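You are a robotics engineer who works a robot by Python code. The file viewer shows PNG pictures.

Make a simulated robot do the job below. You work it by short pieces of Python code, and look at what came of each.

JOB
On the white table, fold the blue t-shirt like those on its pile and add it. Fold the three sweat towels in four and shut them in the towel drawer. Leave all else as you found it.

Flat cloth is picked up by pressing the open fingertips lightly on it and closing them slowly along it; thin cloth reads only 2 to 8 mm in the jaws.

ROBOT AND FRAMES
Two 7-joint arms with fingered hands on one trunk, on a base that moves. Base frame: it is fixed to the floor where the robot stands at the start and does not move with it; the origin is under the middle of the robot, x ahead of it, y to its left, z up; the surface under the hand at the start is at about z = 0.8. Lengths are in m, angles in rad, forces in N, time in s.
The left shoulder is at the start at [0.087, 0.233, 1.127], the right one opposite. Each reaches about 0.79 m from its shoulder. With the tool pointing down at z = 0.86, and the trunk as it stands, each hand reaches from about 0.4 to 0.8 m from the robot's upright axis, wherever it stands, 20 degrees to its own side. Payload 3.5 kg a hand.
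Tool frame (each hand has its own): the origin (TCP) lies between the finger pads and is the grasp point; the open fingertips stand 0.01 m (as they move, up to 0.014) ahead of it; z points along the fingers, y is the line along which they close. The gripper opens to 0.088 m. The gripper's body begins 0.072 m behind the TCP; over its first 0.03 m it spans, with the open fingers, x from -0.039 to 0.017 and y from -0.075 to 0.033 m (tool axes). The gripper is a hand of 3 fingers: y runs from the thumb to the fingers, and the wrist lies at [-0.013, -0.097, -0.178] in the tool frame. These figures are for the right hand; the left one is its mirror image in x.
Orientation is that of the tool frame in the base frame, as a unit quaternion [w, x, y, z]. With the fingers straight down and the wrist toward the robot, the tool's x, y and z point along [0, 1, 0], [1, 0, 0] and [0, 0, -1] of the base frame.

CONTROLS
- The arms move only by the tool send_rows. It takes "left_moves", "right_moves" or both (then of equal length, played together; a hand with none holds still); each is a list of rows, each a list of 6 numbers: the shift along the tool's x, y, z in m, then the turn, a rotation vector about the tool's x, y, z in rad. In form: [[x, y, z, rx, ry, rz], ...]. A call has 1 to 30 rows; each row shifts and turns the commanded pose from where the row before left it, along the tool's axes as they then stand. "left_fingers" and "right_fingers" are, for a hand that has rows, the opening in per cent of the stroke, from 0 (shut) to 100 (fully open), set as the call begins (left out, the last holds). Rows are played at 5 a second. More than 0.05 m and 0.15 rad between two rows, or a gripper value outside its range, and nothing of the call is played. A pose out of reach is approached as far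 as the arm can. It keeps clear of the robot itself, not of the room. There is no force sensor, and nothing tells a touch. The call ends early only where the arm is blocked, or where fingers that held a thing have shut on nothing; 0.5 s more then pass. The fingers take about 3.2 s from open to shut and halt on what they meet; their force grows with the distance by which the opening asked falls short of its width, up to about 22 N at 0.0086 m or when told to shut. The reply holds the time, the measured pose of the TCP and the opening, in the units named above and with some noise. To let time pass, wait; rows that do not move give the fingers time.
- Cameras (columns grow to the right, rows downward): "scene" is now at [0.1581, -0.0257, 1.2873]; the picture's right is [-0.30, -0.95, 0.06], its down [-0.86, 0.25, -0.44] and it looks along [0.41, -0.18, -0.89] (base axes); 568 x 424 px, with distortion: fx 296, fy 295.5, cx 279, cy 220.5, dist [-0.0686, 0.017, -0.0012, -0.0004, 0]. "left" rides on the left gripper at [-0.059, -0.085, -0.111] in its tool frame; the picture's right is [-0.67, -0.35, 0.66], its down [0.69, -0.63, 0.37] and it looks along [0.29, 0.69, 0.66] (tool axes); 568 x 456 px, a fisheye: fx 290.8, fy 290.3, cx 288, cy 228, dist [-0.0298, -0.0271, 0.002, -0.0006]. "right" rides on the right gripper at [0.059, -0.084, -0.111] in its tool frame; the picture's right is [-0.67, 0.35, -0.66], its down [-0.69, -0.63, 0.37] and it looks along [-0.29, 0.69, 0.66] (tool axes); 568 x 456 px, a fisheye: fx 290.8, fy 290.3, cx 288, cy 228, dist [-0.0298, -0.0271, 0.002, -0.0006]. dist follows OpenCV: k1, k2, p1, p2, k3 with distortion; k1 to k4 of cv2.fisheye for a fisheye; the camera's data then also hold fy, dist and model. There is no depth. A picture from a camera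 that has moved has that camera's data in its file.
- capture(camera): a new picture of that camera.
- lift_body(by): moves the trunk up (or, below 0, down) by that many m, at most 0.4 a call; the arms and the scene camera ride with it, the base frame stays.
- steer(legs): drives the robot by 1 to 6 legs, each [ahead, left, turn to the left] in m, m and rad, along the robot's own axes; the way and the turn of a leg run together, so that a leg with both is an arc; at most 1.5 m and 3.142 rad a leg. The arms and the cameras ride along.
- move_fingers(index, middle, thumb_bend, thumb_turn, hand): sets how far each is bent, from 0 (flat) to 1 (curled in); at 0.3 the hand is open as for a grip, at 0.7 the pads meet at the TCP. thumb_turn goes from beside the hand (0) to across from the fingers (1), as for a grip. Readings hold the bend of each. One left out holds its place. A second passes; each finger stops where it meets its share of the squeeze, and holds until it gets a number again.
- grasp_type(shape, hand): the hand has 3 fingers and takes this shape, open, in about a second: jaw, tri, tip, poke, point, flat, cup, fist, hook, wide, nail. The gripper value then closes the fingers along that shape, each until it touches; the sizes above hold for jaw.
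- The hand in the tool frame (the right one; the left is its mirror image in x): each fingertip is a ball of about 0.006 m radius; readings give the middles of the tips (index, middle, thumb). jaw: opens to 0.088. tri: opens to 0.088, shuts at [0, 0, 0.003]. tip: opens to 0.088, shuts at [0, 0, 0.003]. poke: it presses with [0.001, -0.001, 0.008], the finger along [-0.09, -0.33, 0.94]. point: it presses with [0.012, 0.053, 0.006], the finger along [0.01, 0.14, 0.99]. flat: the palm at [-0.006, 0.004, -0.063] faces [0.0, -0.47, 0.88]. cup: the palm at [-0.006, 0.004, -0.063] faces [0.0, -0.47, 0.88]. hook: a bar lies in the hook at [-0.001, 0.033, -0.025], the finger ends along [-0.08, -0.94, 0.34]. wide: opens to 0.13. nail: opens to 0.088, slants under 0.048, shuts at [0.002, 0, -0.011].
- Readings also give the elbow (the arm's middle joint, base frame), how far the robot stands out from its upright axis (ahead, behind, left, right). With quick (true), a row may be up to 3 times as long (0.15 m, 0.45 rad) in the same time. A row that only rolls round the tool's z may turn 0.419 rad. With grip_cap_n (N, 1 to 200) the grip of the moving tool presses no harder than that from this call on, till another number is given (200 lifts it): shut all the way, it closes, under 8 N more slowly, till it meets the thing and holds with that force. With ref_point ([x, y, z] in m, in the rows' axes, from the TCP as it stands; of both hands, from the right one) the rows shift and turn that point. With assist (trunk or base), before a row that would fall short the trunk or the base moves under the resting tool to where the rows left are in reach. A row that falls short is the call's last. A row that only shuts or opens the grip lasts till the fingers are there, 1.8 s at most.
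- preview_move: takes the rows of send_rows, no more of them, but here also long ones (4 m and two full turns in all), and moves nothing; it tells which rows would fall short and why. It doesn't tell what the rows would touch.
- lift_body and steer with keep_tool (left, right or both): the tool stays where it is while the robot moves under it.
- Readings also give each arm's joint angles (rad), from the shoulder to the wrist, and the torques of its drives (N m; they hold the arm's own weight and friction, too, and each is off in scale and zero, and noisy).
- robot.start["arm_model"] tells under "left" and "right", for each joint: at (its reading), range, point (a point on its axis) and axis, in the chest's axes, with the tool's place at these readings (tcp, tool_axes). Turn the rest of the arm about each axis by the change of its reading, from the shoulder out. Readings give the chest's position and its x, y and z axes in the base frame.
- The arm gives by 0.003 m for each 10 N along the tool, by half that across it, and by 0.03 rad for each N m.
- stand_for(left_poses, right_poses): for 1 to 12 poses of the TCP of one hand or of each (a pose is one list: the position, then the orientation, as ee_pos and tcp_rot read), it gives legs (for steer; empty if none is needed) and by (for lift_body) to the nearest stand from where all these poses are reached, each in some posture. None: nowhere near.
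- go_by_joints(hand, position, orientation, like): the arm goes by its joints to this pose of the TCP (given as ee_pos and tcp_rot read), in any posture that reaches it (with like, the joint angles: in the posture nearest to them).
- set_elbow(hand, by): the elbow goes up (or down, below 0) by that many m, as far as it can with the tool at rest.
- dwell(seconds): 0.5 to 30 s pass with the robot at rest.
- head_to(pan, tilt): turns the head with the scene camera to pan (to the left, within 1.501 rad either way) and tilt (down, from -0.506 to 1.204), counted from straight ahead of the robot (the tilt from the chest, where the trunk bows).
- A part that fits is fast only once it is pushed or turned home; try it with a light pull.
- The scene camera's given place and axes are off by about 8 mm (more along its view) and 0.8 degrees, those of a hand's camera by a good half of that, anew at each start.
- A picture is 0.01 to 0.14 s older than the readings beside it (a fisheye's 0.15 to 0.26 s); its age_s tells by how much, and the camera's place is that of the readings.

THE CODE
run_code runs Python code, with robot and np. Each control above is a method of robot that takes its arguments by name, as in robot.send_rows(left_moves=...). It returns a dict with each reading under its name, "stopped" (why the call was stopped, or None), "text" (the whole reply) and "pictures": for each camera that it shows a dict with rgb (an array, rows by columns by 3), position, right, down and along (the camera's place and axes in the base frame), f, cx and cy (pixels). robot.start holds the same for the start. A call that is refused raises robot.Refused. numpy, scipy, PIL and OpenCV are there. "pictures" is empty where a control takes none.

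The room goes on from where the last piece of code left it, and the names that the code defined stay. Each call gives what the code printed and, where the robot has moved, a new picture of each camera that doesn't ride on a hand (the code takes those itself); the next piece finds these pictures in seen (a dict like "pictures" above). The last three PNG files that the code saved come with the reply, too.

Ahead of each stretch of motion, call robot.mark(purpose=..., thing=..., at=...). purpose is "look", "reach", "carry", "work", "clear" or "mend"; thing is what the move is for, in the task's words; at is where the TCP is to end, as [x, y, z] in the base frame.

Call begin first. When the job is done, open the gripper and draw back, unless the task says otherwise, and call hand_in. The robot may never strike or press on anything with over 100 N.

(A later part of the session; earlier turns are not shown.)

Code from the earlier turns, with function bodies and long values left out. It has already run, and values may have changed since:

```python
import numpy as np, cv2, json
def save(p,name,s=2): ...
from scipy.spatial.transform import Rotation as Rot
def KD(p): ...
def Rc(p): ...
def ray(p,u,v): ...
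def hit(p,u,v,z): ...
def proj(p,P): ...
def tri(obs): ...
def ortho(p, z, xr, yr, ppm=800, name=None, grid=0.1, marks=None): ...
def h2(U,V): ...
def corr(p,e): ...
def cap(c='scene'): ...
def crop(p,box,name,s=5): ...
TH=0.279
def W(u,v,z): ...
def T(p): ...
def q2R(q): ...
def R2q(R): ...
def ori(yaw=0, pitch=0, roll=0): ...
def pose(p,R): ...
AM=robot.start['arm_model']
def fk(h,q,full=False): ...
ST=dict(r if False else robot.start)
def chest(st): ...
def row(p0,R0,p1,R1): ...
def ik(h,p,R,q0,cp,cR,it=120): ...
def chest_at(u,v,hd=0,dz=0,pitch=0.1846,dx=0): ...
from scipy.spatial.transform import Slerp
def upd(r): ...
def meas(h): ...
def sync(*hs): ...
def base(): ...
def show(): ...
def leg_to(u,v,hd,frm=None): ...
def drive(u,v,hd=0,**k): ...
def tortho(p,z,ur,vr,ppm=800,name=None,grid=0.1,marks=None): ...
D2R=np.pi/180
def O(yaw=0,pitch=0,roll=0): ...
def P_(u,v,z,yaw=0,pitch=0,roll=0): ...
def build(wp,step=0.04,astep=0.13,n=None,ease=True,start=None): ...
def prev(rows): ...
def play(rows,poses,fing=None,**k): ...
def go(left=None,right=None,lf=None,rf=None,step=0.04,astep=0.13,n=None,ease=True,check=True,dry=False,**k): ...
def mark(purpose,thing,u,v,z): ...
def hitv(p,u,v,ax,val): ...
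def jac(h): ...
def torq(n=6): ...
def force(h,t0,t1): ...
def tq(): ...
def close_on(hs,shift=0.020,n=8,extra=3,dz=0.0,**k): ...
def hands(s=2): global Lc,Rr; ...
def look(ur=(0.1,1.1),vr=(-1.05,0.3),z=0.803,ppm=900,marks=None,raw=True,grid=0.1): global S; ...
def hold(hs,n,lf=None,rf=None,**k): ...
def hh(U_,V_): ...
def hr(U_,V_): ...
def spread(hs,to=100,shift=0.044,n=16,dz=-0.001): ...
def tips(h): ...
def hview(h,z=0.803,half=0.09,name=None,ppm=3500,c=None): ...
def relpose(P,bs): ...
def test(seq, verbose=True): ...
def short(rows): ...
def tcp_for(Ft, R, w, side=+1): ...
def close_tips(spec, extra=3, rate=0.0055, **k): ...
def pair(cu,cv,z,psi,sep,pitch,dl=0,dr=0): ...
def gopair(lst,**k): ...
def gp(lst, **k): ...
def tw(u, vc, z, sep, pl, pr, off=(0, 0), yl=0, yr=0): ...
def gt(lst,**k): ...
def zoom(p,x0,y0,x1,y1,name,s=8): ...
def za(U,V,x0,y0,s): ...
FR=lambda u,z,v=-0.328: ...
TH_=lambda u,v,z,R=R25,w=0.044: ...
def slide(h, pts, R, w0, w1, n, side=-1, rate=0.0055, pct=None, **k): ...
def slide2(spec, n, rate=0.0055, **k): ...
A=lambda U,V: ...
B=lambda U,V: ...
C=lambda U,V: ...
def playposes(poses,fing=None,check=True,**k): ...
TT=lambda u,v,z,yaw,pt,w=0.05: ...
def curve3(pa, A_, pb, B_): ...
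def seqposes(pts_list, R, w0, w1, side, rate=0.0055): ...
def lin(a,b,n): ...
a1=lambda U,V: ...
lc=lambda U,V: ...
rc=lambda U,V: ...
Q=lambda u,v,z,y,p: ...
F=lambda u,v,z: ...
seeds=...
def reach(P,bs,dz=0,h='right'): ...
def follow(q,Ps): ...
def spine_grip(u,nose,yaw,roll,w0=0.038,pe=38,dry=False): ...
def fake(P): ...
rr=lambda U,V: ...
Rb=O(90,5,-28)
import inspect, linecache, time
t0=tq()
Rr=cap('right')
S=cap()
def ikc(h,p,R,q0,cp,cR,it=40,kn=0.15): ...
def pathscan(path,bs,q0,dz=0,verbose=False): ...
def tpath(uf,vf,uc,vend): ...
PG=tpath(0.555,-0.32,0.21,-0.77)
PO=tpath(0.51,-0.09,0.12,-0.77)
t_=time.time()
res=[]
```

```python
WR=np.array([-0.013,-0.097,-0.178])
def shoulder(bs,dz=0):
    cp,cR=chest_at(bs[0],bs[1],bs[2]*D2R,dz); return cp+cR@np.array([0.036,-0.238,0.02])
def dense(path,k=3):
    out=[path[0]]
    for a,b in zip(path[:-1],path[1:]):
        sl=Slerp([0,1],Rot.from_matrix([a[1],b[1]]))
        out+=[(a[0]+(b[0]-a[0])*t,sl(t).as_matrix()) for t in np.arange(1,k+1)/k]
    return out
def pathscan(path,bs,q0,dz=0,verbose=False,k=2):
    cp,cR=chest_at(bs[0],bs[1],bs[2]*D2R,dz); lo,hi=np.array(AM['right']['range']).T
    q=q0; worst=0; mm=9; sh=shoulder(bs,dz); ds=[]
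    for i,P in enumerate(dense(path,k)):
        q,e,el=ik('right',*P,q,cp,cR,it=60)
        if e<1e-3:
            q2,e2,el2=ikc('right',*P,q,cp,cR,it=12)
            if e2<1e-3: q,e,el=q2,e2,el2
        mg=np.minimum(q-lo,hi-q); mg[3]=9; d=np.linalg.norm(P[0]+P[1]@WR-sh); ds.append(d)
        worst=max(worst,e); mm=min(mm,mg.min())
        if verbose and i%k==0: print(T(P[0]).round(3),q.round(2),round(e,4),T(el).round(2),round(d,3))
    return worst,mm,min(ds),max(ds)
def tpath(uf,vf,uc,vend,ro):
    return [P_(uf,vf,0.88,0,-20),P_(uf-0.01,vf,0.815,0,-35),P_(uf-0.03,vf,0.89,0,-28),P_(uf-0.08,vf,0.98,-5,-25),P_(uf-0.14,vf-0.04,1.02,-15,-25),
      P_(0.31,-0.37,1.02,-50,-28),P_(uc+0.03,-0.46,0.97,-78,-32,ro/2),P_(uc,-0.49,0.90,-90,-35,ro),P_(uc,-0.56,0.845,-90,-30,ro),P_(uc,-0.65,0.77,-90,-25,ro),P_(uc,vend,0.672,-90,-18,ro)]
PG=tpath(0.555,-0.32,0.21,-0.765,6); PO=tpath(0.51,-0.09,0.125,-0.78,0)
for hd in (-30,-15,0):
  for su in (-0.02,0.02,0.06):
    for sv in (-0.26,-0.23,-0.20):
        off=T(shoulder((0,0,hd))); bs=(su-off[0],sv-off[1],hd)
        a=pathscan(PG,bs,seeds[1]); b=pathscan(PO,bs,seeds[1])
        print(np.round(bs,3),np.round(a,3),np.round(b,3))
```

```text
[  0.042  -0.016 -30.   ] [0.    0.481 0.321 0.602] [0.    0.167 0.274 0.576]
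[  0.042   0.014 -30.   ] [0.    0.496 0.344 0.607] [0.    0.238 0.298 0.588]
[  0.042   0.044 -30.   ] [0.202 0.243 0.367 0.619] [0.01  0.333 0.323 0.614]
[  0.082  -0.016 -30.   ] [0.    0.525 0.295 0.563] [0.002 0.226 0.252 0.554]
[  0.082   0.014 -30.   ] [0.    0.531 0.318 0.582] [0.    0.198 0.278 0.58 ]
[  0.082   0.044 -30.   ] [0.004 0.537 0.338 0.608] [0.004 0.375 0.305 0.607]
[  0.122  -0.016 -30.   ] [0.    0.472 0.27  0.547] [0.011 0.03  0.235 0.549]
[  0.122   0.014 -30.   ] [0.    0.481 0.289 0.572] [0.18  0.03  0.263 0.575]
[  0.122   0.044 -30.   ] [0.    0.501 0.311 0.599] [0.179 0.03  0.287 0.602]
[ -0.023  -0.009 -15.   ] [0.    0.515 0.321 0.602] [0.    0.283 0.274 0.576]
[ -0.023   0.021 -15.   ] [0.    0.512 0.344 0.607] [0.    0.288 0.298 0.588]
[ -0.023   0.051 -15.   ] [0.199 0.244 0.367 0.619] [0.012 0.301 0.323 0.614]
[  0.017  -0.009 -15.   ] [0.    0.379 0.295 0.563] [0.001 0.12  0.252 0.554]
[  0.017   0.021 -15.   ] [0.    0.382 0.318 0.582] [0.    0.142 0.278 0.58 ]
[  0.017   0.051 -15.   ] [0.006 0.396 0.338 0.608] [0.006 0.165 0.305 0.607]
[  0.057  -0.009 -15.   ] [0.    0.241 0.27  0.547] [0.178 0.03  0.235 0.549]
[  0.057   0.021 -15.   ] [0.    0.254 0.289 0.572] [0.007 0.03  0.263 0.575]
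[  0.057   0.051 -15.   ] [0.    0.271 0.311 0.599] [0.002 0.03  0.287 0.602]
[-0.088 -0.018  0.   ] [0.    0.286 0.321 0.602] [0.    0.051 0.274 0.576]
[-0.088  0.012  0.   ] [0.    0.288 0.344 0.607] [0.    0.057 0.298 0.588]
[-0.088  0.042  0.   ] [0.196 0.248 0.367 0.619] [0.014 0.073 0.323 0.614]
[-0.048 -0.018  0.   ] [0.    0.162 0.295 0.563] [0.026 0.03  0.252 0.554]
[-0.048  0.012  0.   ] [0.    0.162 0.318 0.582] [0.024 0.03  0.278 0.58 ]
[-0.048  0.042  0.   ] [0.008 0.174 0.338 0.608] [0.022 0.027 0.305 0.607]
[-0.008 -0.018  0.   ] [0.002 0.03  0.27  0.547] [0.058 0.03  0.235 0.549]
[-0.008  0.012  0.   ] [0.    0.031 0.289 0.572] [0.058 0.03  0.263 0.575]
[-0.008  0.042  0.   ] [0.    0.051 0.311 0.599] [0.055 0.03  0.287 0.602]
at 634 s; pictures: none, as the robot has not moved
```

```python
BS=(0.005,0.01,-22)
qn=np.array(ST['right_joint angles'])
for nm,q0 in (('cur',qn),('seed1',seeds[1])):
    print(nm); print(pathscan(PG,BS,q0,verbose=True)); print(pathscan(PO,BS,q0,verbose=True))
def clear_arc(frm,to,n=20):
    b=W(frm[0],frm[1],0); h0=TH+frm[2]*D2R; leg=leg_to(to[0],to[1],to[2]*D2R,(b,h0)); p=np.array(frm[:2],float); h=frm[2]*D2R; out=[]
    obs=[(0.025,v) for v in np.linspace(-0.508,-0.7,10)]+[(u,-0.515) for u in np.linspace(0.025,0.3,15)]+[(0.298,v) for v in np.linspace(-0.5,0.45,40)]
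    for i in range(n+1):
        c,s=np.cos(h),np.sin(h); d=np.array(obs)-p; x=d@[c,s]; y=d@[-s,c]
        dx=np.maximum(np.maximum(x-0.11,-0.18-x),0); dy=np.maximum(np.abs(y)-0.08,0); out.append((np.hypot(dx,dy)-0.08).min())
        hm=h+leg[2]/n/2; c,s=np.cos(hm),np.sin(hm); p=p+np.array([c*leg[0]-s*leg[1],s*leg[0]+c*leg[1]])/n; h+=leg[2]/n
    return np.round(leg,3),np.round(out,3)
print(clear_arc((-0.189,-0.414,24.5),BS))
```

```text
cur
[ 0.555 -0.32   0.88 ] [ 1.87  0.61 -1.87  1.05  2.22 -1.08  0.65] 0.0 [ 0.26 -0.39  1.17] 0.557
[ 0.545 -0.32   0.815] [ 1.58  0.27 -1.32  0.4   2.03 -1.62  0.53] 0.0003 [ 0.29 -0.32  1.07] 0.608
[ 0.525 -0.32   0.89 ] [ 1.56  0.62 -1.19  1.07  1.93 -1.7   0.9 ] 0.0001 [ 0.25 -0.41  1.1 ] 0.554
[ 0.475 -0.32   0.98 ] [ 1.67  0.88 -1.19  1.47  2.09 -1.8   1.22] 0.0002 [ 0.21 -0.46  1.15] 0.496
[ 0.415 -0.36   1.02 ] [ 1.76  1.14 -1.27  1.7   2.21 -1.81  1.4 ] 0.0002 [ 0.14 -0.5   1.19] 0.451
[ 0.31 -0.37  1.02] [ 1.94  1.48 -1.5   2.1   2.32 -1.79  2.06] 0.0003 [ 0.05 -0.52  1.23] 0.362
[ 0.24 -0.46  0.97] [ 1.73  1.84 -1.54  2.17  2.21 -1.63  2.17] 0.0003 [-0.06 -0.53  1.21] 0.342
[ 0.21 -0.49  0.9 ] [ 1.44  1.93 -1.55  2.17  1.99 -1.29  2.16] 0.0002 [-0.09 -0.52  1.21] 0.339
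[ 0.21  -0.56   0.845] [ 1.23  1.84 -1.51  1.96  1.83 -1.12  2.  ] 0.0001 [-0.07 -0.53  1.19] 0.39
[ 0.21 -0.65  0.77] [ 1.02  1.65 -1.45  1.56  1.75 -0.92  1.75] 0.0001 [-0.03 -0.54  1.14] 0.471
[ 0.21  -0.765  0.672] [ 0.82  1.18 -1.2   0.67  1.83 -0.83  1.17] 0.0001 [ 0.03 -0.53  1.02] 0.587
(0.00032284592759878504, np.float64(0.5413321818173062), np.float64(0.3377031535556684), np.float64(0.6076434078968934))
[ 0.51 -0.09  0.88] [ 1.22  0.03 -0.8   1.46  2.83  2.19 -2.97] 0.0667 [ 0.25 -0.27  0.96] 0.523
[ 0.5   -0.09   0.815] [ 1.14 -0.07 -0.78  1.23  2.83  2.16 -2.97] 0.0981 [ 0.24 -0.24  0.94] 0.573
[ 0.48 -0.09  0.89] [ 1.22  0.06 -0.83  1.55  2.83  2.38 -2.97] 0.0863 [ 0.25 -0.28  0.97] 0.52
[ 0.43 -0.09  0.98] [ 1.39  0.19 -0.82  1.81  2.83  2.73 -2.97] 0.0711 [ 0.27 -0.31  1.02] 0.463
[ 0.37 -0.13  1.02] [ 1.35  0.35 -0.75  2.    2.83  2.83 -2.97] 0.0746 [ 0.26 -0.36  1.02] 0.402
[ 0.31 -0.37  1.02] [ 0.88  0.9  -0.31  2.18  2.83  2.83 -2.97] 0.1055 [ 0.1  -0.5   0.99] 0.362
[ 0.155 -0.46   0.97 ] [ 0.06  0.95  0.39  2.41  2.83  2.83 -2.97] 0.1007 [-0.11 -0.48  0.94] 0.292
[ 0.125 -0.49   0.9  ] [-0.07  0.86  0.5   2.3   2.83  2.83 -2.97] 0.0539 [-0.14 -0.45  0.92] 0.305
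[ 0.125 -0.56   0.845] [-0.01  0.88  0.45  2.09  2.83  2.69 -2.97] 0.0285 [-0.13 -0.46  0.93] 0.361
[ 0.125 -0.65   0.77 ] [ 0.1   0.74  0.46  1.72  2.83  2.23 -2.97] 0.0315 [-0.09 -0.44  0.89] 0.447
[ 0.125 -0.78   0.672] [ 0.51  0.7   0.62  0.8   2.83  1.41 -2.97] 0.0335 [ 0.02 -0.47  0.91] 0.58
(0.10765543429679146, np.float64(0.029999999999999805), np.float64(0.29173198687883317), np.float64(0.5800165149774673))
seed1
[ 0.555 -0.32   0.88 ] [ 1.32  0.42 -0.62  1.04  1.46 -1.87  0.84] 0.0001 [ 0.25 -0.38  1.02] 0.557
[ 0.545 -0.32   0.815] [ 1.49  0.2  -0.69  0.38  1.47 -1.77  0.55] 0.0001 [ 0.28 -0.31  1.05] 0.608
[ 0.525 -0.32   0.89 ] [ 1.38  0.49 -0.75  1.07  1.7  -2.01  0.97] 0.0001 [ 0.25 -0.39  1.04] 0.554
[ 0.475 -0.32   0.98 ] [ 1.54  0.81 -0.96  1.46  2.04 -2.01  1.3 ] 0.0002 [ 0.21 -0.46  1.12] 0.496
[ 0.415 -0.36   1.02 ] [ 1.68  1.12 -1.14  1.7   2.21 -1.91  1.44] 0.0002 [ 0.15 -0.5   1.18] 0.451
[ 0.31 -0.37  1.02] [ 1.89  1.48 -1.44  2.1   2.33 -1.82  2.08] 0.0003 [ 0.05 -0.52  1.23] 0.362
[ 0.24 -0.46  0.97] [ 1.7   1.84 -1.51  2.17  2.21 -1.63  2.17] 0.0003 [-0.06 -0.53  1.21] 0.342
[ 0.21 -0.49  0.9 ] [ 1.42  1.93 -1.52  2.17  2.   -1.29  2.16] 0.0002 [-0.09 -0.52  1.21] 0.339
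[ 0.21  -0.56   0.845] [ 1.22  1.84 -1.49  1.96  1.83 -1.12  2.  ] 0.0001 [-0.07 -0.53  1.19] 0.39
[ 0.21 -0.65  0.77] [ 1.01  1.65 -1.44  1.56  1.75 -0.93  1.75] 0.0001 [-0.03 -0.54  1.14] 0.471
[ 0.21  -0.765  0.672] [ 0.82  1.18 -1.2   0.67  1.83 -0.83  1.17] 0.0001 [ 0.03 -0.53  1.02] 0.587
(0.0003400437347407861, np.float64(0.5361818197791575), np.float64(0.3377031535556684), np.float64(0.6076434078968934))
[ 0.51 -0.09  0.88] [ 1.23 -0.07 -0.54  1.27  1.25 -2.28  1.4 ] 0.0 [ 0.26 -0.25  0.97] 0.523
[ 0.5   -0.09   0.815] [ 1.37 -0.03 -0.78  0.89  1.5  -2.04  1.28] 0.0002 [ 0.27 -0.25  1.  ] 0.573
[ 0.48 -0.09  0.89] [ 1.51  0.22 -1.02  1.3   1.79 -2.02  1.57] 0.0002 [ 0.28 -0.31  1.05] 0.52
[ 0.43 -0.09  0.98] [ 1.83  0.47 -1.23  1.63  2.09 -1.89  1.85] 0.0002 [ 0.28 -0.35  1.16] 0.463
[ 0.37 -0.13  1.02] [ 2.06  0.74 -1.4   1.93  2.25 -1.72  2.03] 0.0003 [ 0.23 -0.4   1.25] 0.402
[ 0.31 -0.37  1.02] [ 2.    1.48 -1.58  2.1   2.31 -1.75  2.04] 0.0003 [ 0.05 -0.52  1.24] 0.362
[ 0.155 -0.46   0.97 ] [ 1.72  2.12 -1.56  2.36  2.23 -1.67  2.06] 0.0003 [-0.14 -0.5   1.22] 0.292
[ 0.125 -0.49   0.9  ] [ 1.41  2.16 -1.61  2.3   2.01 -1.31  1.97] 0.0001 [-0.15 -0.49  1.23] 0.305
[ 0.125 -0.56   0.845] [ 1.19  2.03 -1.59  2.07  1.83 -1.08  1.83] 0.0001 [-0.11 -0.51  1.21] 0.361
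[ 0.125 -0.65   0.77 ] [ 0.96  1.81 -1.54  1.68  1.75 -0.86  1.63] 0.0001 [-0.07 -0.53  1.17] 0.447
[ 0.125 -0.78   0.672] [ 0.72  1.3  -1.26  0.75  1.92 -0.79  1.05] 0.0002 [-0.01 -0.54  1.03] 0.58
(0.00035664348647803626, np.float64(0.3345802917645806), np.float64(0.29173198687883317), np.float64(0.5800165149774673))
(array([ 0.209,  0.431, -0.812]), array([0.025, 0.038, 0.051, 0.066, 0.08 , 0.096, 0.111, 0.126, 0.142, 0.158, 0.173, 0.189, 0.204, 0.203, 0.187, 0.171, 0.154, 0.136, 0.119, 0.1  , 0.081]))
at 634 s; pictures: none, as the robot has not moved
```

```python
mark('clear','pink sweat towel',0.22,-0.62,0.92)
w1=[P_(0.315,-0.676,0.688,90,0,-46),P_(0.262,-0.675,0.715,88,0,-38),P_(0.21,-0.67,0.76,84,2,-25)]
w2=[P_(0.20,-0.65,0.85,78,8,-18),P_(0.26,-0.58,0.93,70,10,-15)]
if go(right=w1+w2,dry=True):
    r=go(right=w1,rf=42,step=0.025)
    Rr=cap('right'); save(Rr,'r.png'); S=cap(); crop(S,(245,175,435,330),'a.png',6)
    tortho(Rr,0.668,(0.15,0.5),(-0.95,-0.48),2200,'o.png',0.05,None); show()
```

```text
12 right hand would fall short: row 9, 10 (row 9: joint 2, 4 at its end (1 is at the shoulder); short by 0.011 m and 0.017 rad; another posture of the arm reaches the last pose; with assist the robot looks for a place from which the rows are in reach)
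at 634 s; pictures: scene
```

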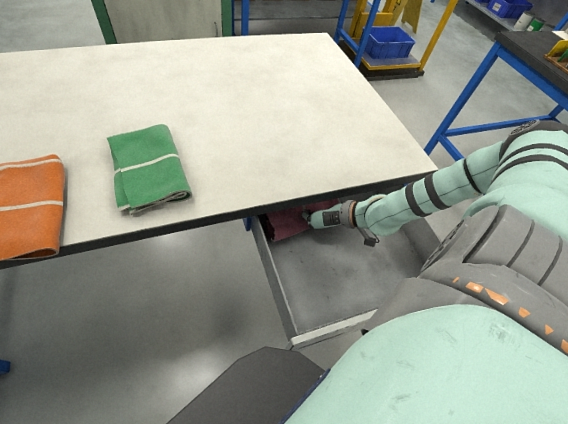

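```python
w1=[P_(0.315,-0.676,0.688,90,0,-46),P_(0.262,-0.68,0.715,88,0,-38),P_(0.22,-0.69,0.76,84,2,-22)]
w2=[P_(0.245,-0.68,0.85,75,0,-6),P_(0.33,-0.60,0.93,62,-4,-3)]
if go(right=w1+w2,dry=True):
    r=go(right=w1,rf=42,step=0.025)
    Rr=cap('right'); save(Rr,'r.png'); S=cap(); crop(S,(245,175,435,330),'a.png',6)
    tortho(Rr,0.668,(0.15,0.5),(-0.95,-0.48),2200,'o.png',0.05,None); show()
```

```text
13 every row is in reach
t 638.1 base [-0.189 -0.414] 0.428 chest [-0.167 -0.404  1.116] pitch 0.181
  left [ 0.1006 -0.0185  1.0004] cmd [ 0.1005 -0.0184  1.0005] w 0.0403 z [-0. -0. -1.] y [ 0.91  0.41 -0.  ] elb [-0.19  0.13  1.08] q [ 0.89  1.29 -0.32  2.42  1.82 -2.07  1.83]
  right [ 0.2207 -0.691   0.7609] cmd [ 0.22 -0.69  0.76] w 0.036 z [ 0.38 -0.01 -0.93] y [0.11 0.99 0.03] elb [ 0.11 -0.85  1.21] q [-0.04  1.99 -1.06  2.21  1.26  0.54 -0.94]
at 638 s; pictures: scene, r.png, a.png, o.png
```

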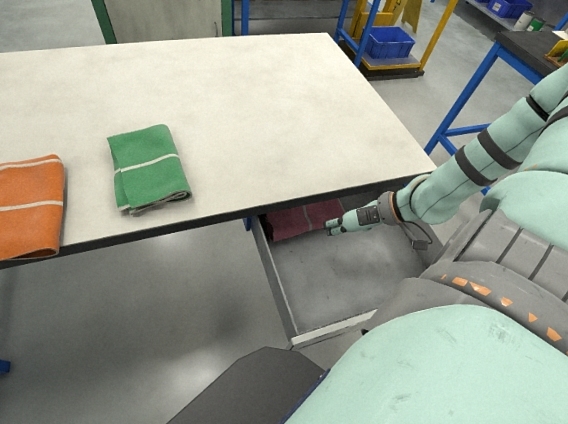

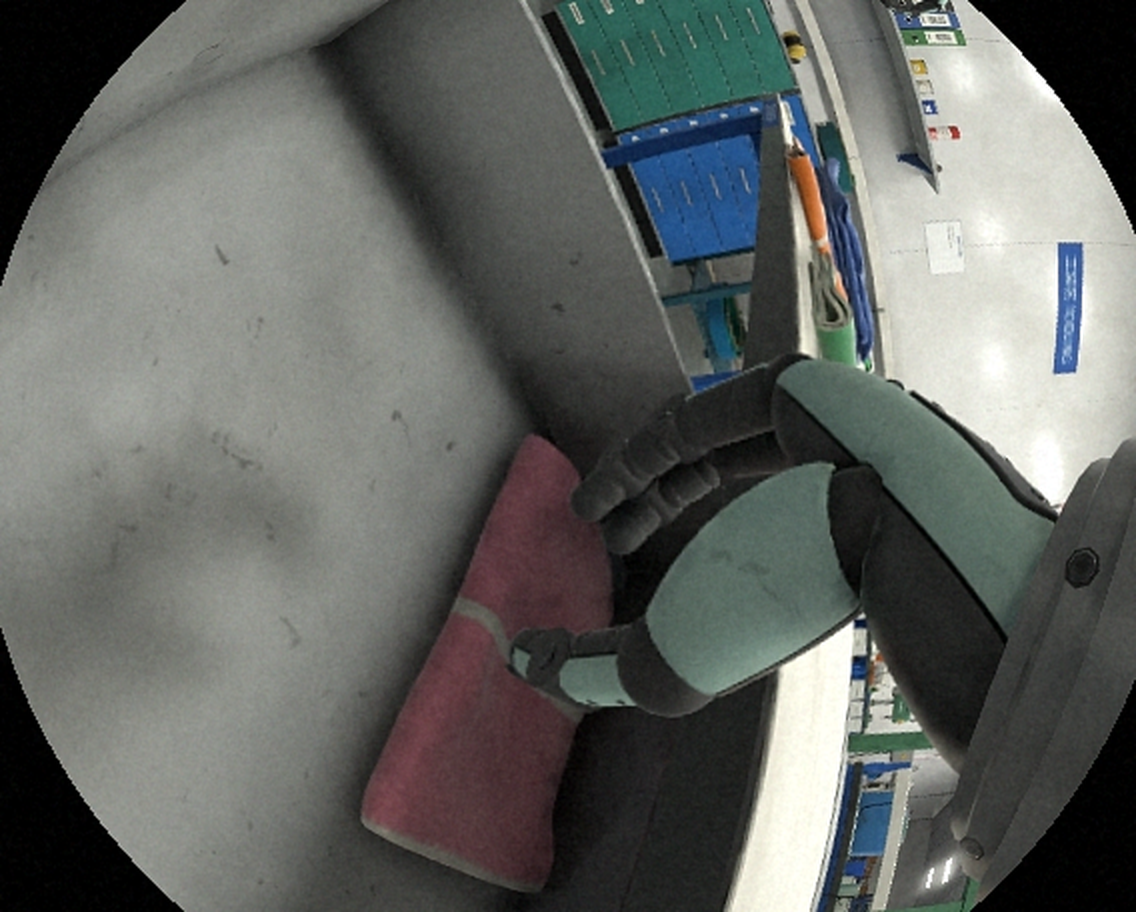

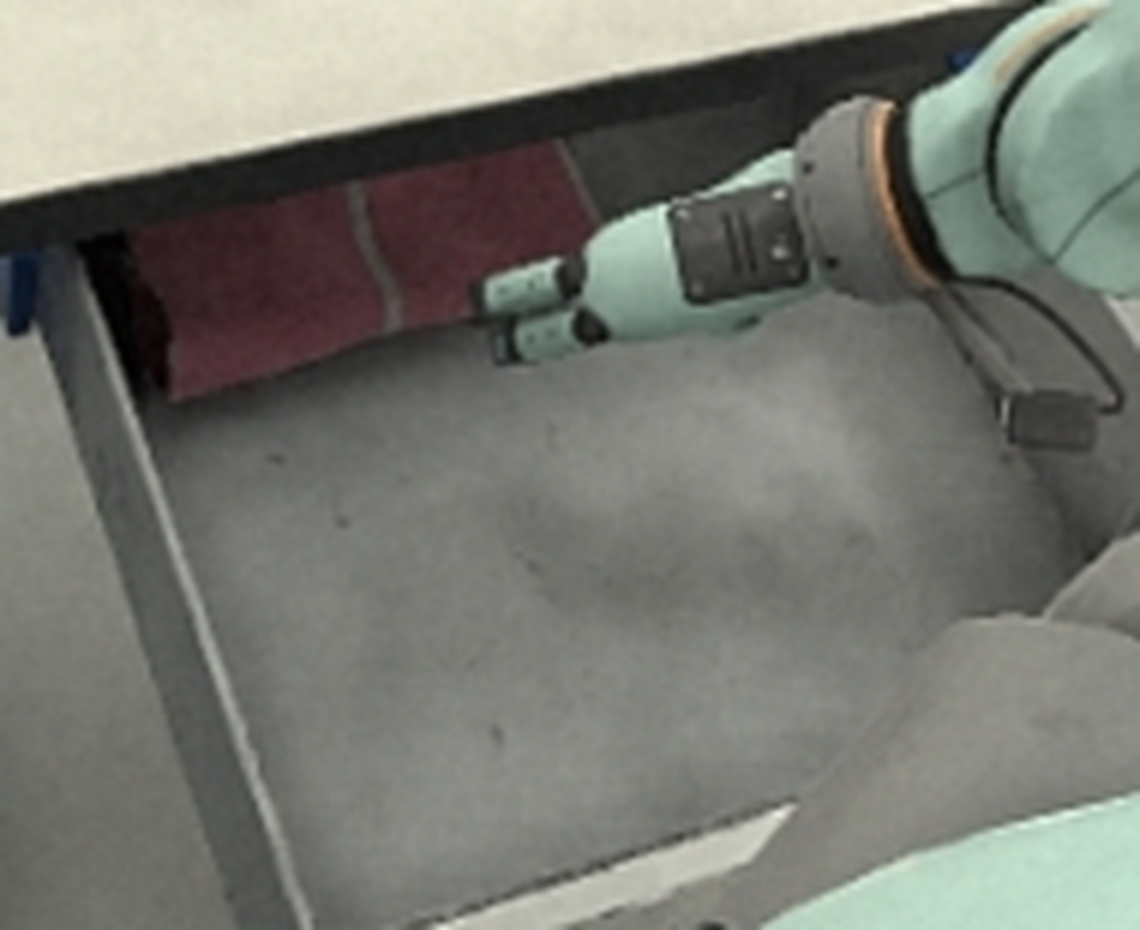

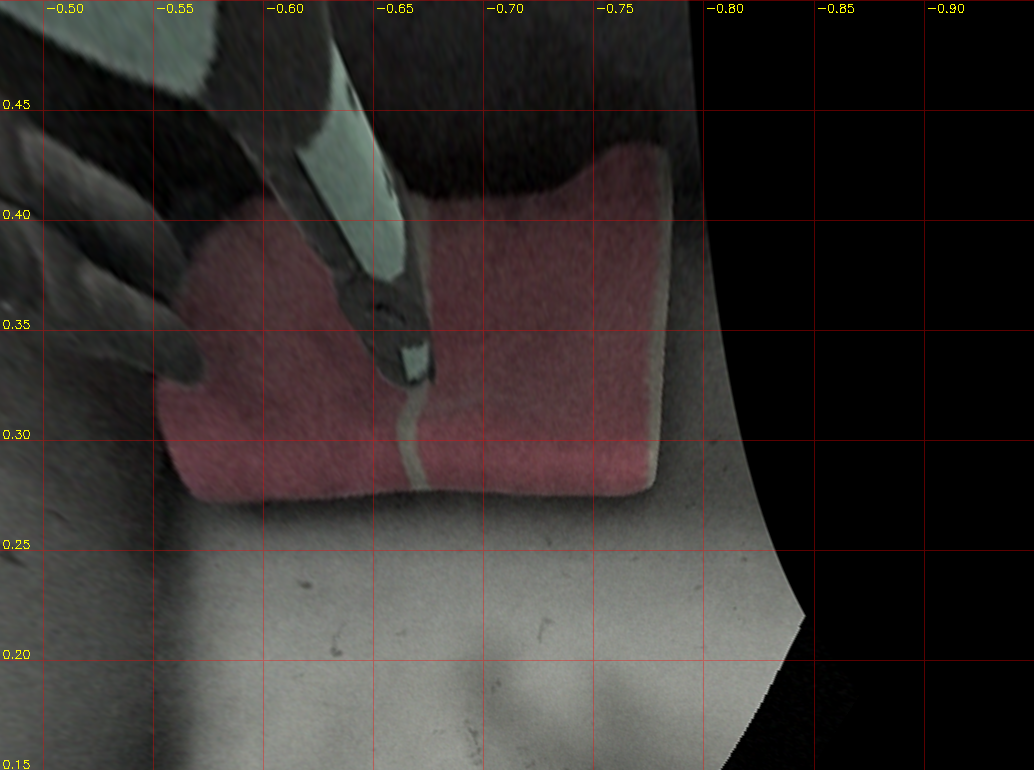

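```python
BS=(0.03,0.01,-15)
def remap(P,bs):
    b,h0=base(); Rz=Rot.from_rotvec([0,0,h0-(TH+bs[2]*D2R)]).as_matrix(); b=np.array([b[0],b[1],0.])
    return (b+Rz@(P[0]-W(bs[0],bs[1],0)),Rz@P[1])
PRE=P_(0.535,-0.315,0.925,3,-12); Pn=remap(PRE,BS); print(T(Pn[0]))
cp,cR=chest(ST); ql,e,el=ik('right',*Pn,[1.3,0.6,-0.7,1.3,1.6,-1.9,1.0],cp,cR); print(ql.round(2),e,T(el))
print(clear_arc((-0.189,-0.414,24.5),BS))
mark('reach','green sweat towel',0.555,-0.318,0.82)
r=go(right=w2,step=0.04)
r=upd(robot.go_by_joints(hand='right',position=[float(x) for x in Pn[0]],orientation=[float(x) for x in R2q(Pn[1])],like=[float(x) for x in ql])); sync('right'); show()
S=cap(); save(S,'s.png')
```

```text
[ 0.4075 -0.3432  0.925 ]
[ 1.13  0.83 -0.61  1.64  1.62 -1.88  1.09] 3.8680999935768405e-05 [ 0.266  -0.6417  1.0271]
(array([ 0.258,  0.413, -0.689]), array([0.025, 0.036, 0.05 , 0.064, 0.079, 0.094, 0.11 , 0.126, 0.143, 0.159, 0.176, 0.192, 0.2  , 0.186, 0.17 , 0.153, 0.136, 0.118, 0.099, 0.081, 0.061]))
t 643.7 base [-0.189 -0.414] 0.428 chest [-0.166 -0.403  1.115] pitch 0.183
  left [ 0.1003 -0.0179  1.0003] cmd [ 0.1005 -0.0184  1.0005] w 0.0403 z [ 0. -0. -1.] y [ 0.91  0.41 -0.  ] elb [-0.19  0.13  1.08] q [ 0.89  1.3  -0.32  2.43  1.83 -2.07  1.83]
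  right [ 0.4068 -0.343   0.9247] cmd [ 0.4068 -0.343   0.9247] w 0.0361 z [-0.16 -0.14 -0.98] y [ 0.72  0.66 -0.21] elb [ 0.27 -0.65  1.03] q [ 1.15  0.87 -0.64  1.67  1.64 -1.86  1.11]
at 644 s; pictures: scene, s.png
```

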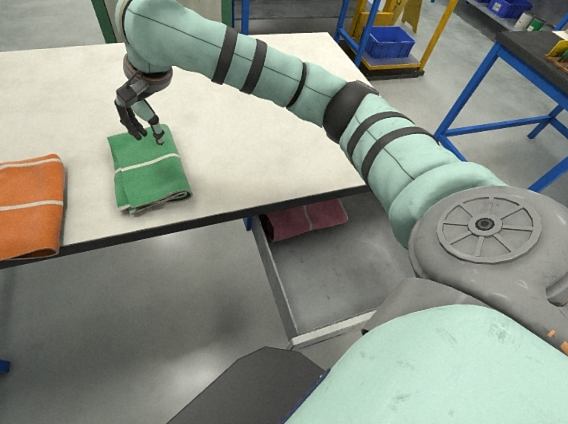

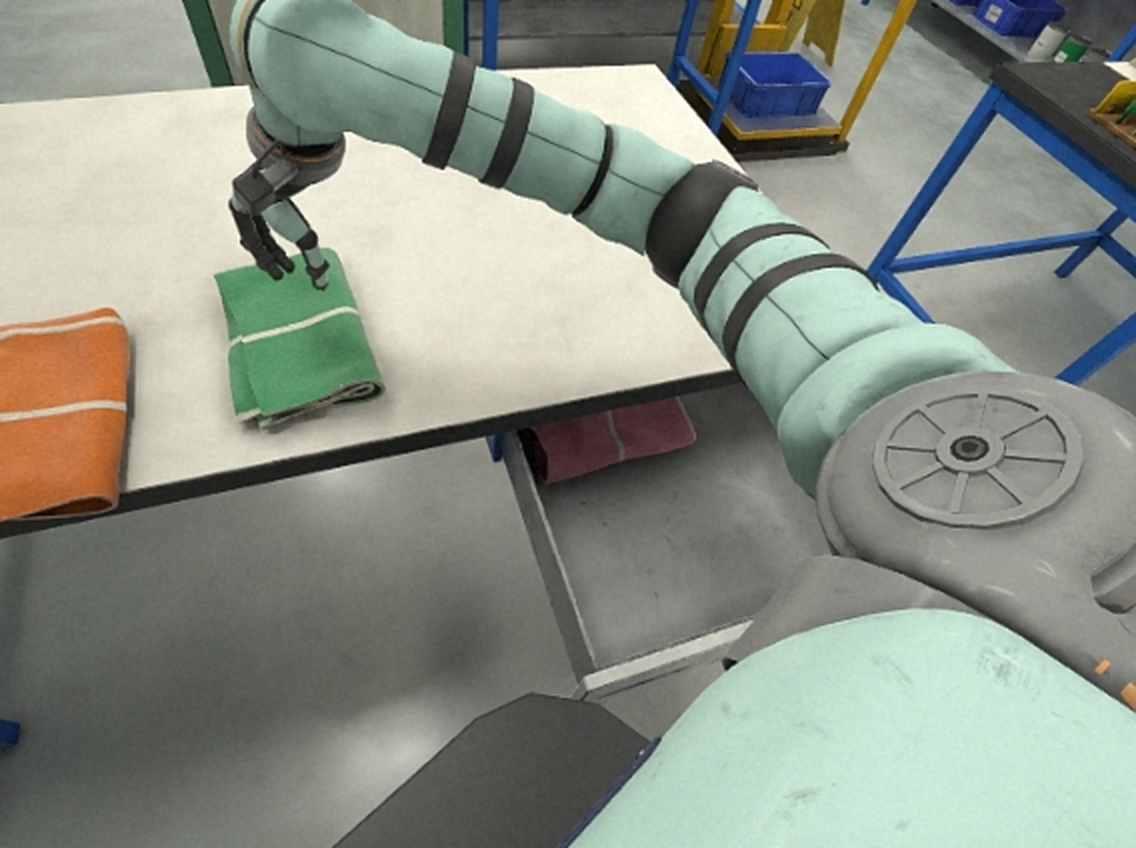

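```python
S0=S
r=drive(BS[0],BS[1],BS[2]*D2R); show()
S=cap(); save(S,'s.png'); Rr=cap('right'); save(Rr,'r.png')
tortho(S,0.82,(0.25,0.65),(-0.5,0.05),2000,'o.png',0.05,None)
```

```text
t 647.0 base [0.028 0.013] -0.258 chest [0.056 0.009 1.115] pitch 0.184
  left [0.5068 0.1357 0.9997] cmd [0.5068 0.1357 0.9997] w 0.0403 z [-0. -0. -1.] y [ 0.97 -0.26 -0.  ] elb [0.38 0.44 1.08] q [ 0.89  1.3  -0.32  2.43  1.83 -2.07  1.83]
  right [ 0.536  -0.3102  0.9244] cmd [ 0.536  -0.3102  0.9244] w 0.0361 z [-0.21 -0.01 -0.98] y [ 0.98  0.05 -0.21] elb [ 0.24 -0.46  1.03] q [ 1.15  0.87 -0.64  1.67  1.64 -1.86  1.11]
at 647 s; pictures: scene, s.png, r.png, o.png
```

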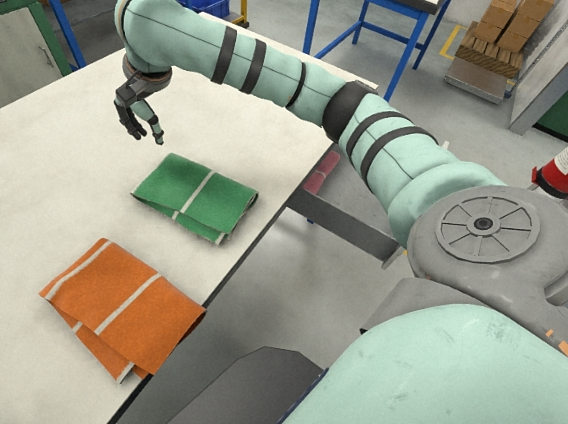

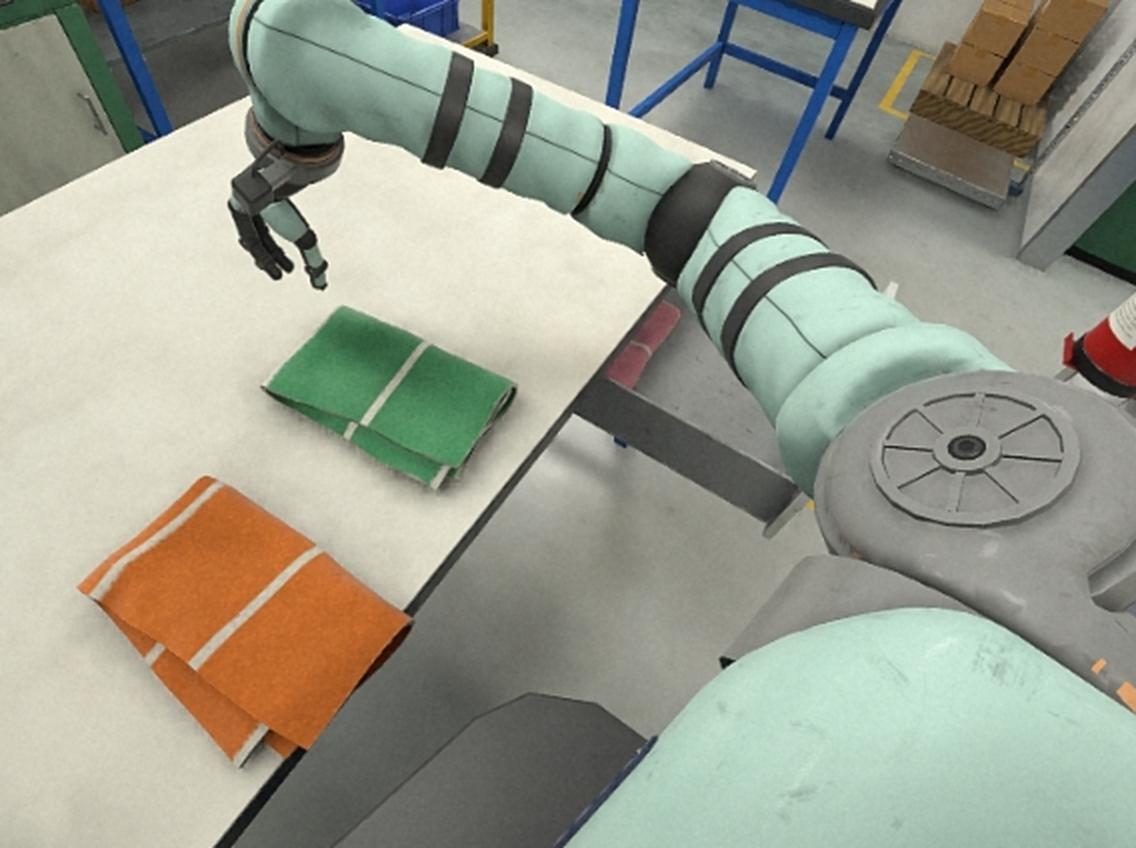

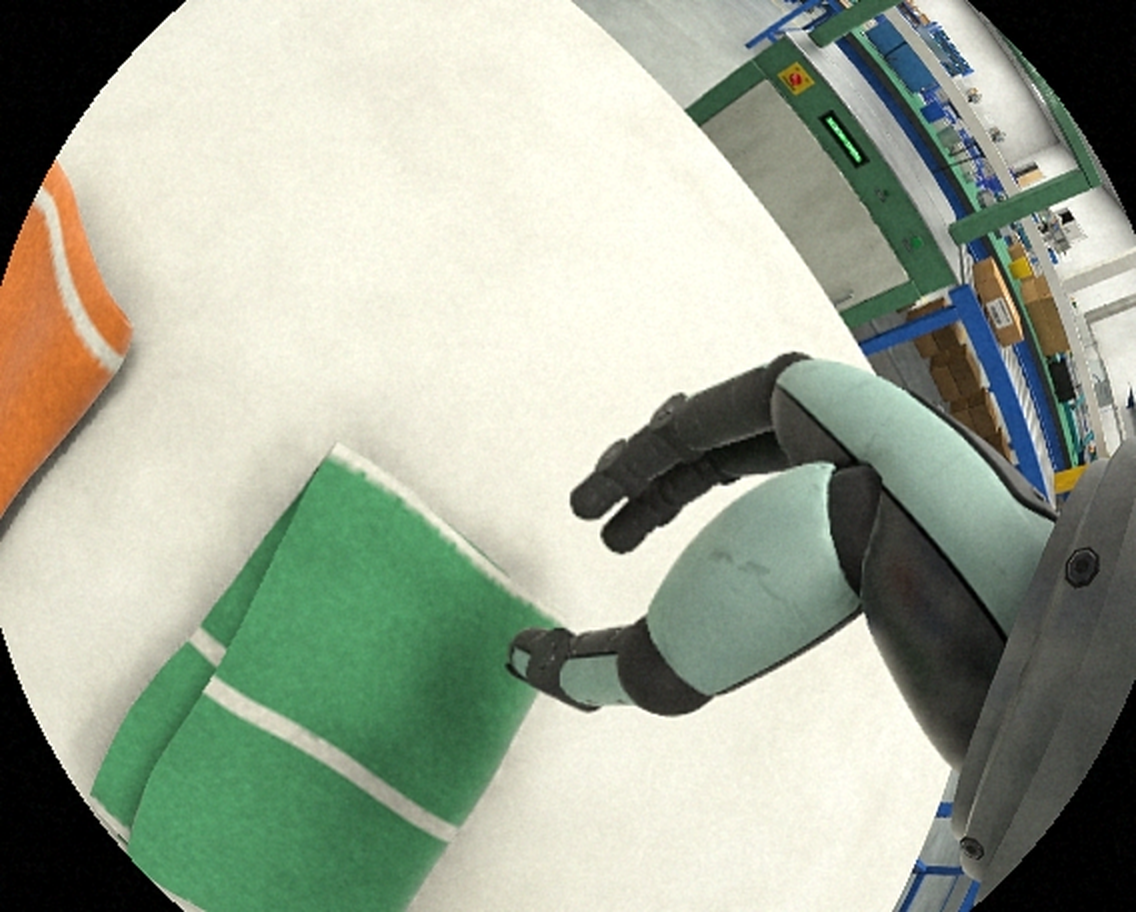

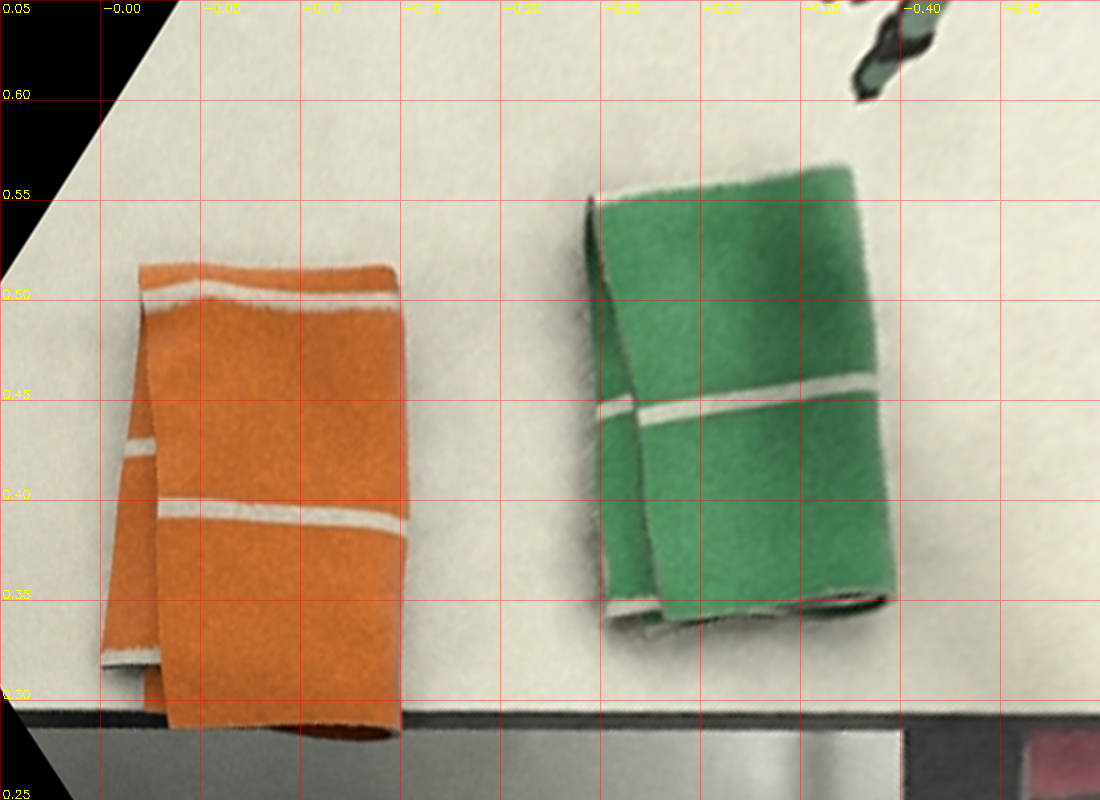

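```python
Lc=cap('left'); save(Lc,'l.png')
crop(S,(115,135,275,255),'a.png',7)
crop(Rr,(130,195,310,335),'b.png',6)
```

```text
at 647 s; pictures: l.png, a.png, b.png
```

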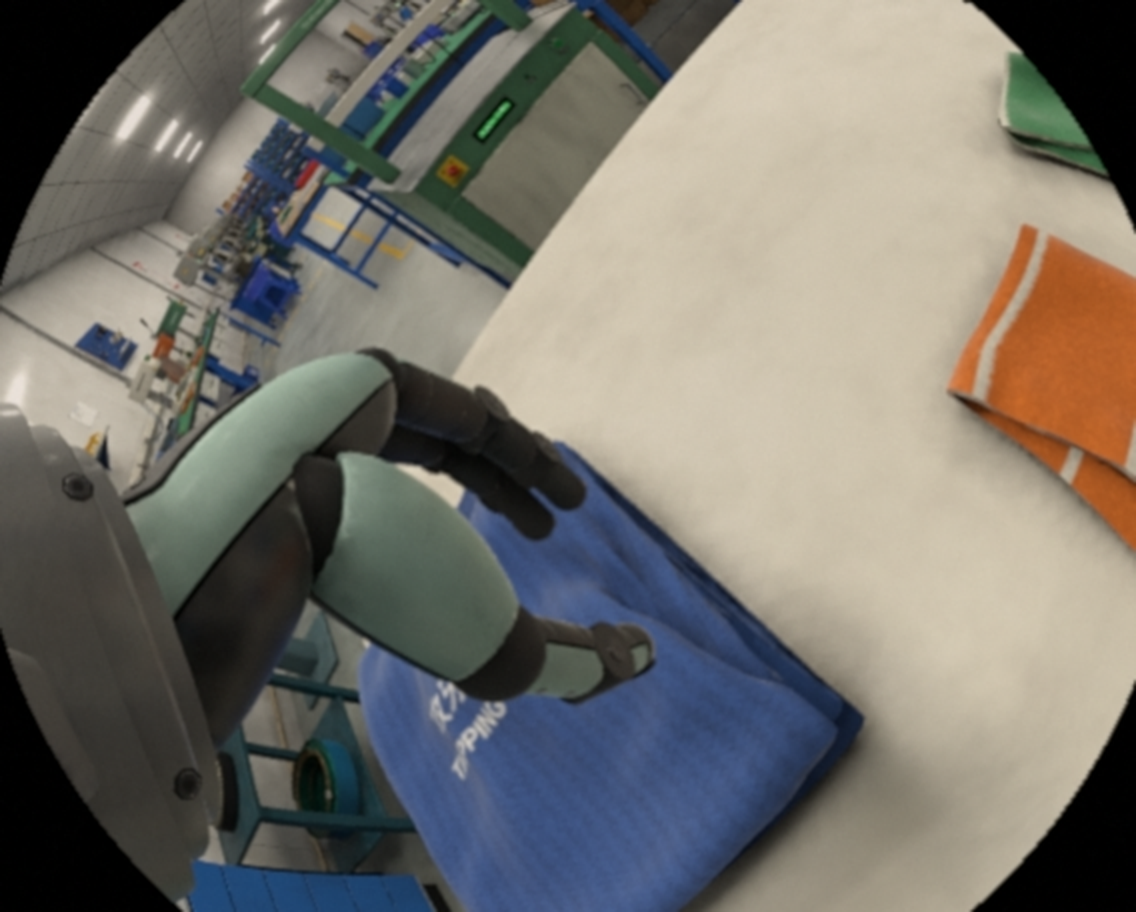

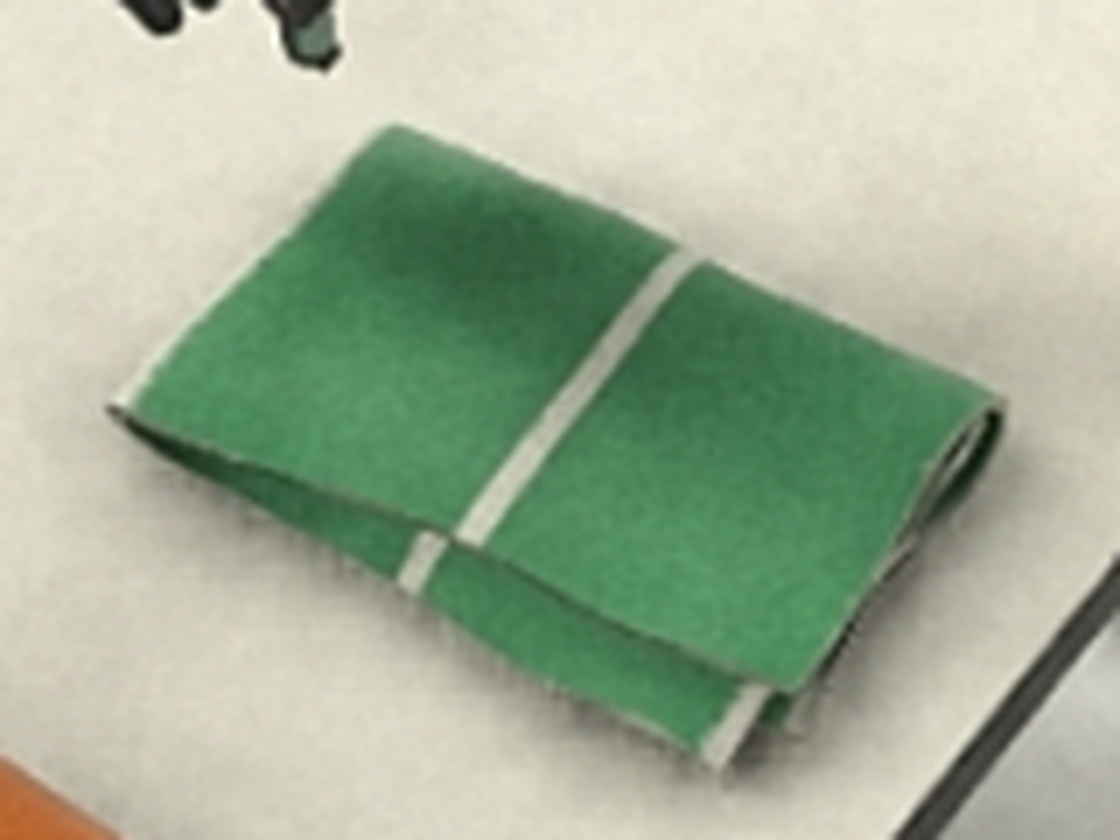

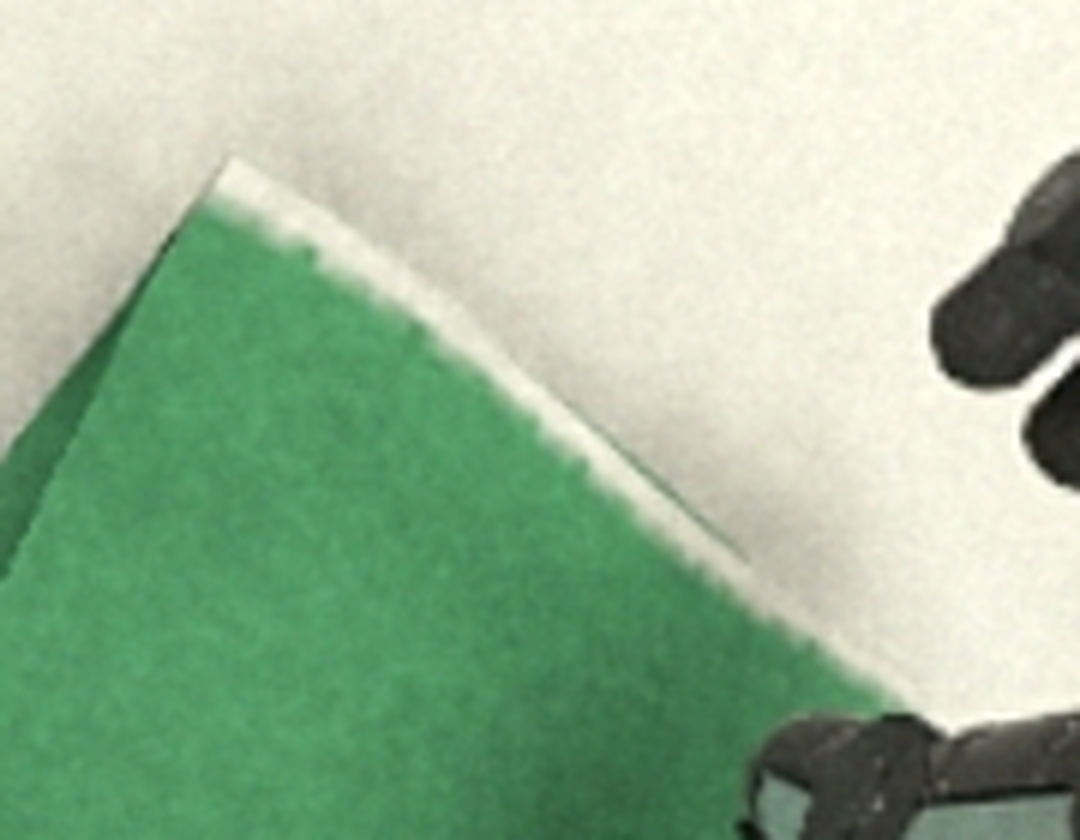

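```python
a=lambda U,V:(S,*za(U,V,115,135,7)); b=lambda U,V:(Rr,*za(U,V,130,195,6)); rr=lambda U,V:(Rr,*h2(U,V))
for nm,obs in dict(cornerStripe=[a(131,412),b(203,203)],corner=[a(110,406),b(232,156)],midstripeL=[a(468,541),rr(208,683)],stripe2=[a(408,587),rr(193,634)],hem=[a(712,762),rr(92,797)]).items():
    X,e=tri(obs); print(nm,np.round(T(X),4),np.round(e,4))
for p in [(330,215),(450,305),(560,395),(660,475),(745,555),(900,695)]:
    print(p,[np.round(hitv(*b(*p),2,z)[:2],3) for z in (0.808,0.822,0.83)])
crop(Lc,(460,10,568,110),'a.png',9)
print(ST['right_fingertips'])
```

```text
cornerStripe [ 0.5384 -0.2443  0.8286] [0.0004 0.0004]
corner [ 0.5459 -0.2427  0.8273] [0.0008 0.0008]
midstripeL [ 0.4399 -0.2685  0.8217] [0.0006 0.0006]
stripe2 [ 0.4492 -0.2523  0.8105] [0.0005 0.0005]
hem [ 0.3486 -0.2576  0.8099] [0.0003 0.0003]
(330, 215) [array([ 0.558, -0.257]), array([ 0.553, -0.257]), array([ 0.55 , -0.257])]
(450, 305) [array([ 0.562, -0.279]), array([ 0.557, -0.278]), array([ 0.554, -0.277])]
(560, 395) [array([ 0.564, -0.3  ]), array([ 0.559, -0.298]), array([ 0.556, -0.296])]
(660, 475) [array([ 0.567, -0.32 ]), array([ 0.561, -0.316]), array([ 0.558, -0.314])]
(745, 555) [array([ 0.567, -0.339]), array([ 0.562, -0.334]), array([ 0.558, -0.331])]
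(900, 695) [array([ 0.568, -0.375]), array([ 0.562, -0.368]), array([ 0.559, -0.364])]
[[0.0049, 0.0237, 0.0025], [-0.0087, 0.0242, 0.0038], [-0.0007, -0.0254, 0.0022]]
at 647 s; pictures: a.png
```

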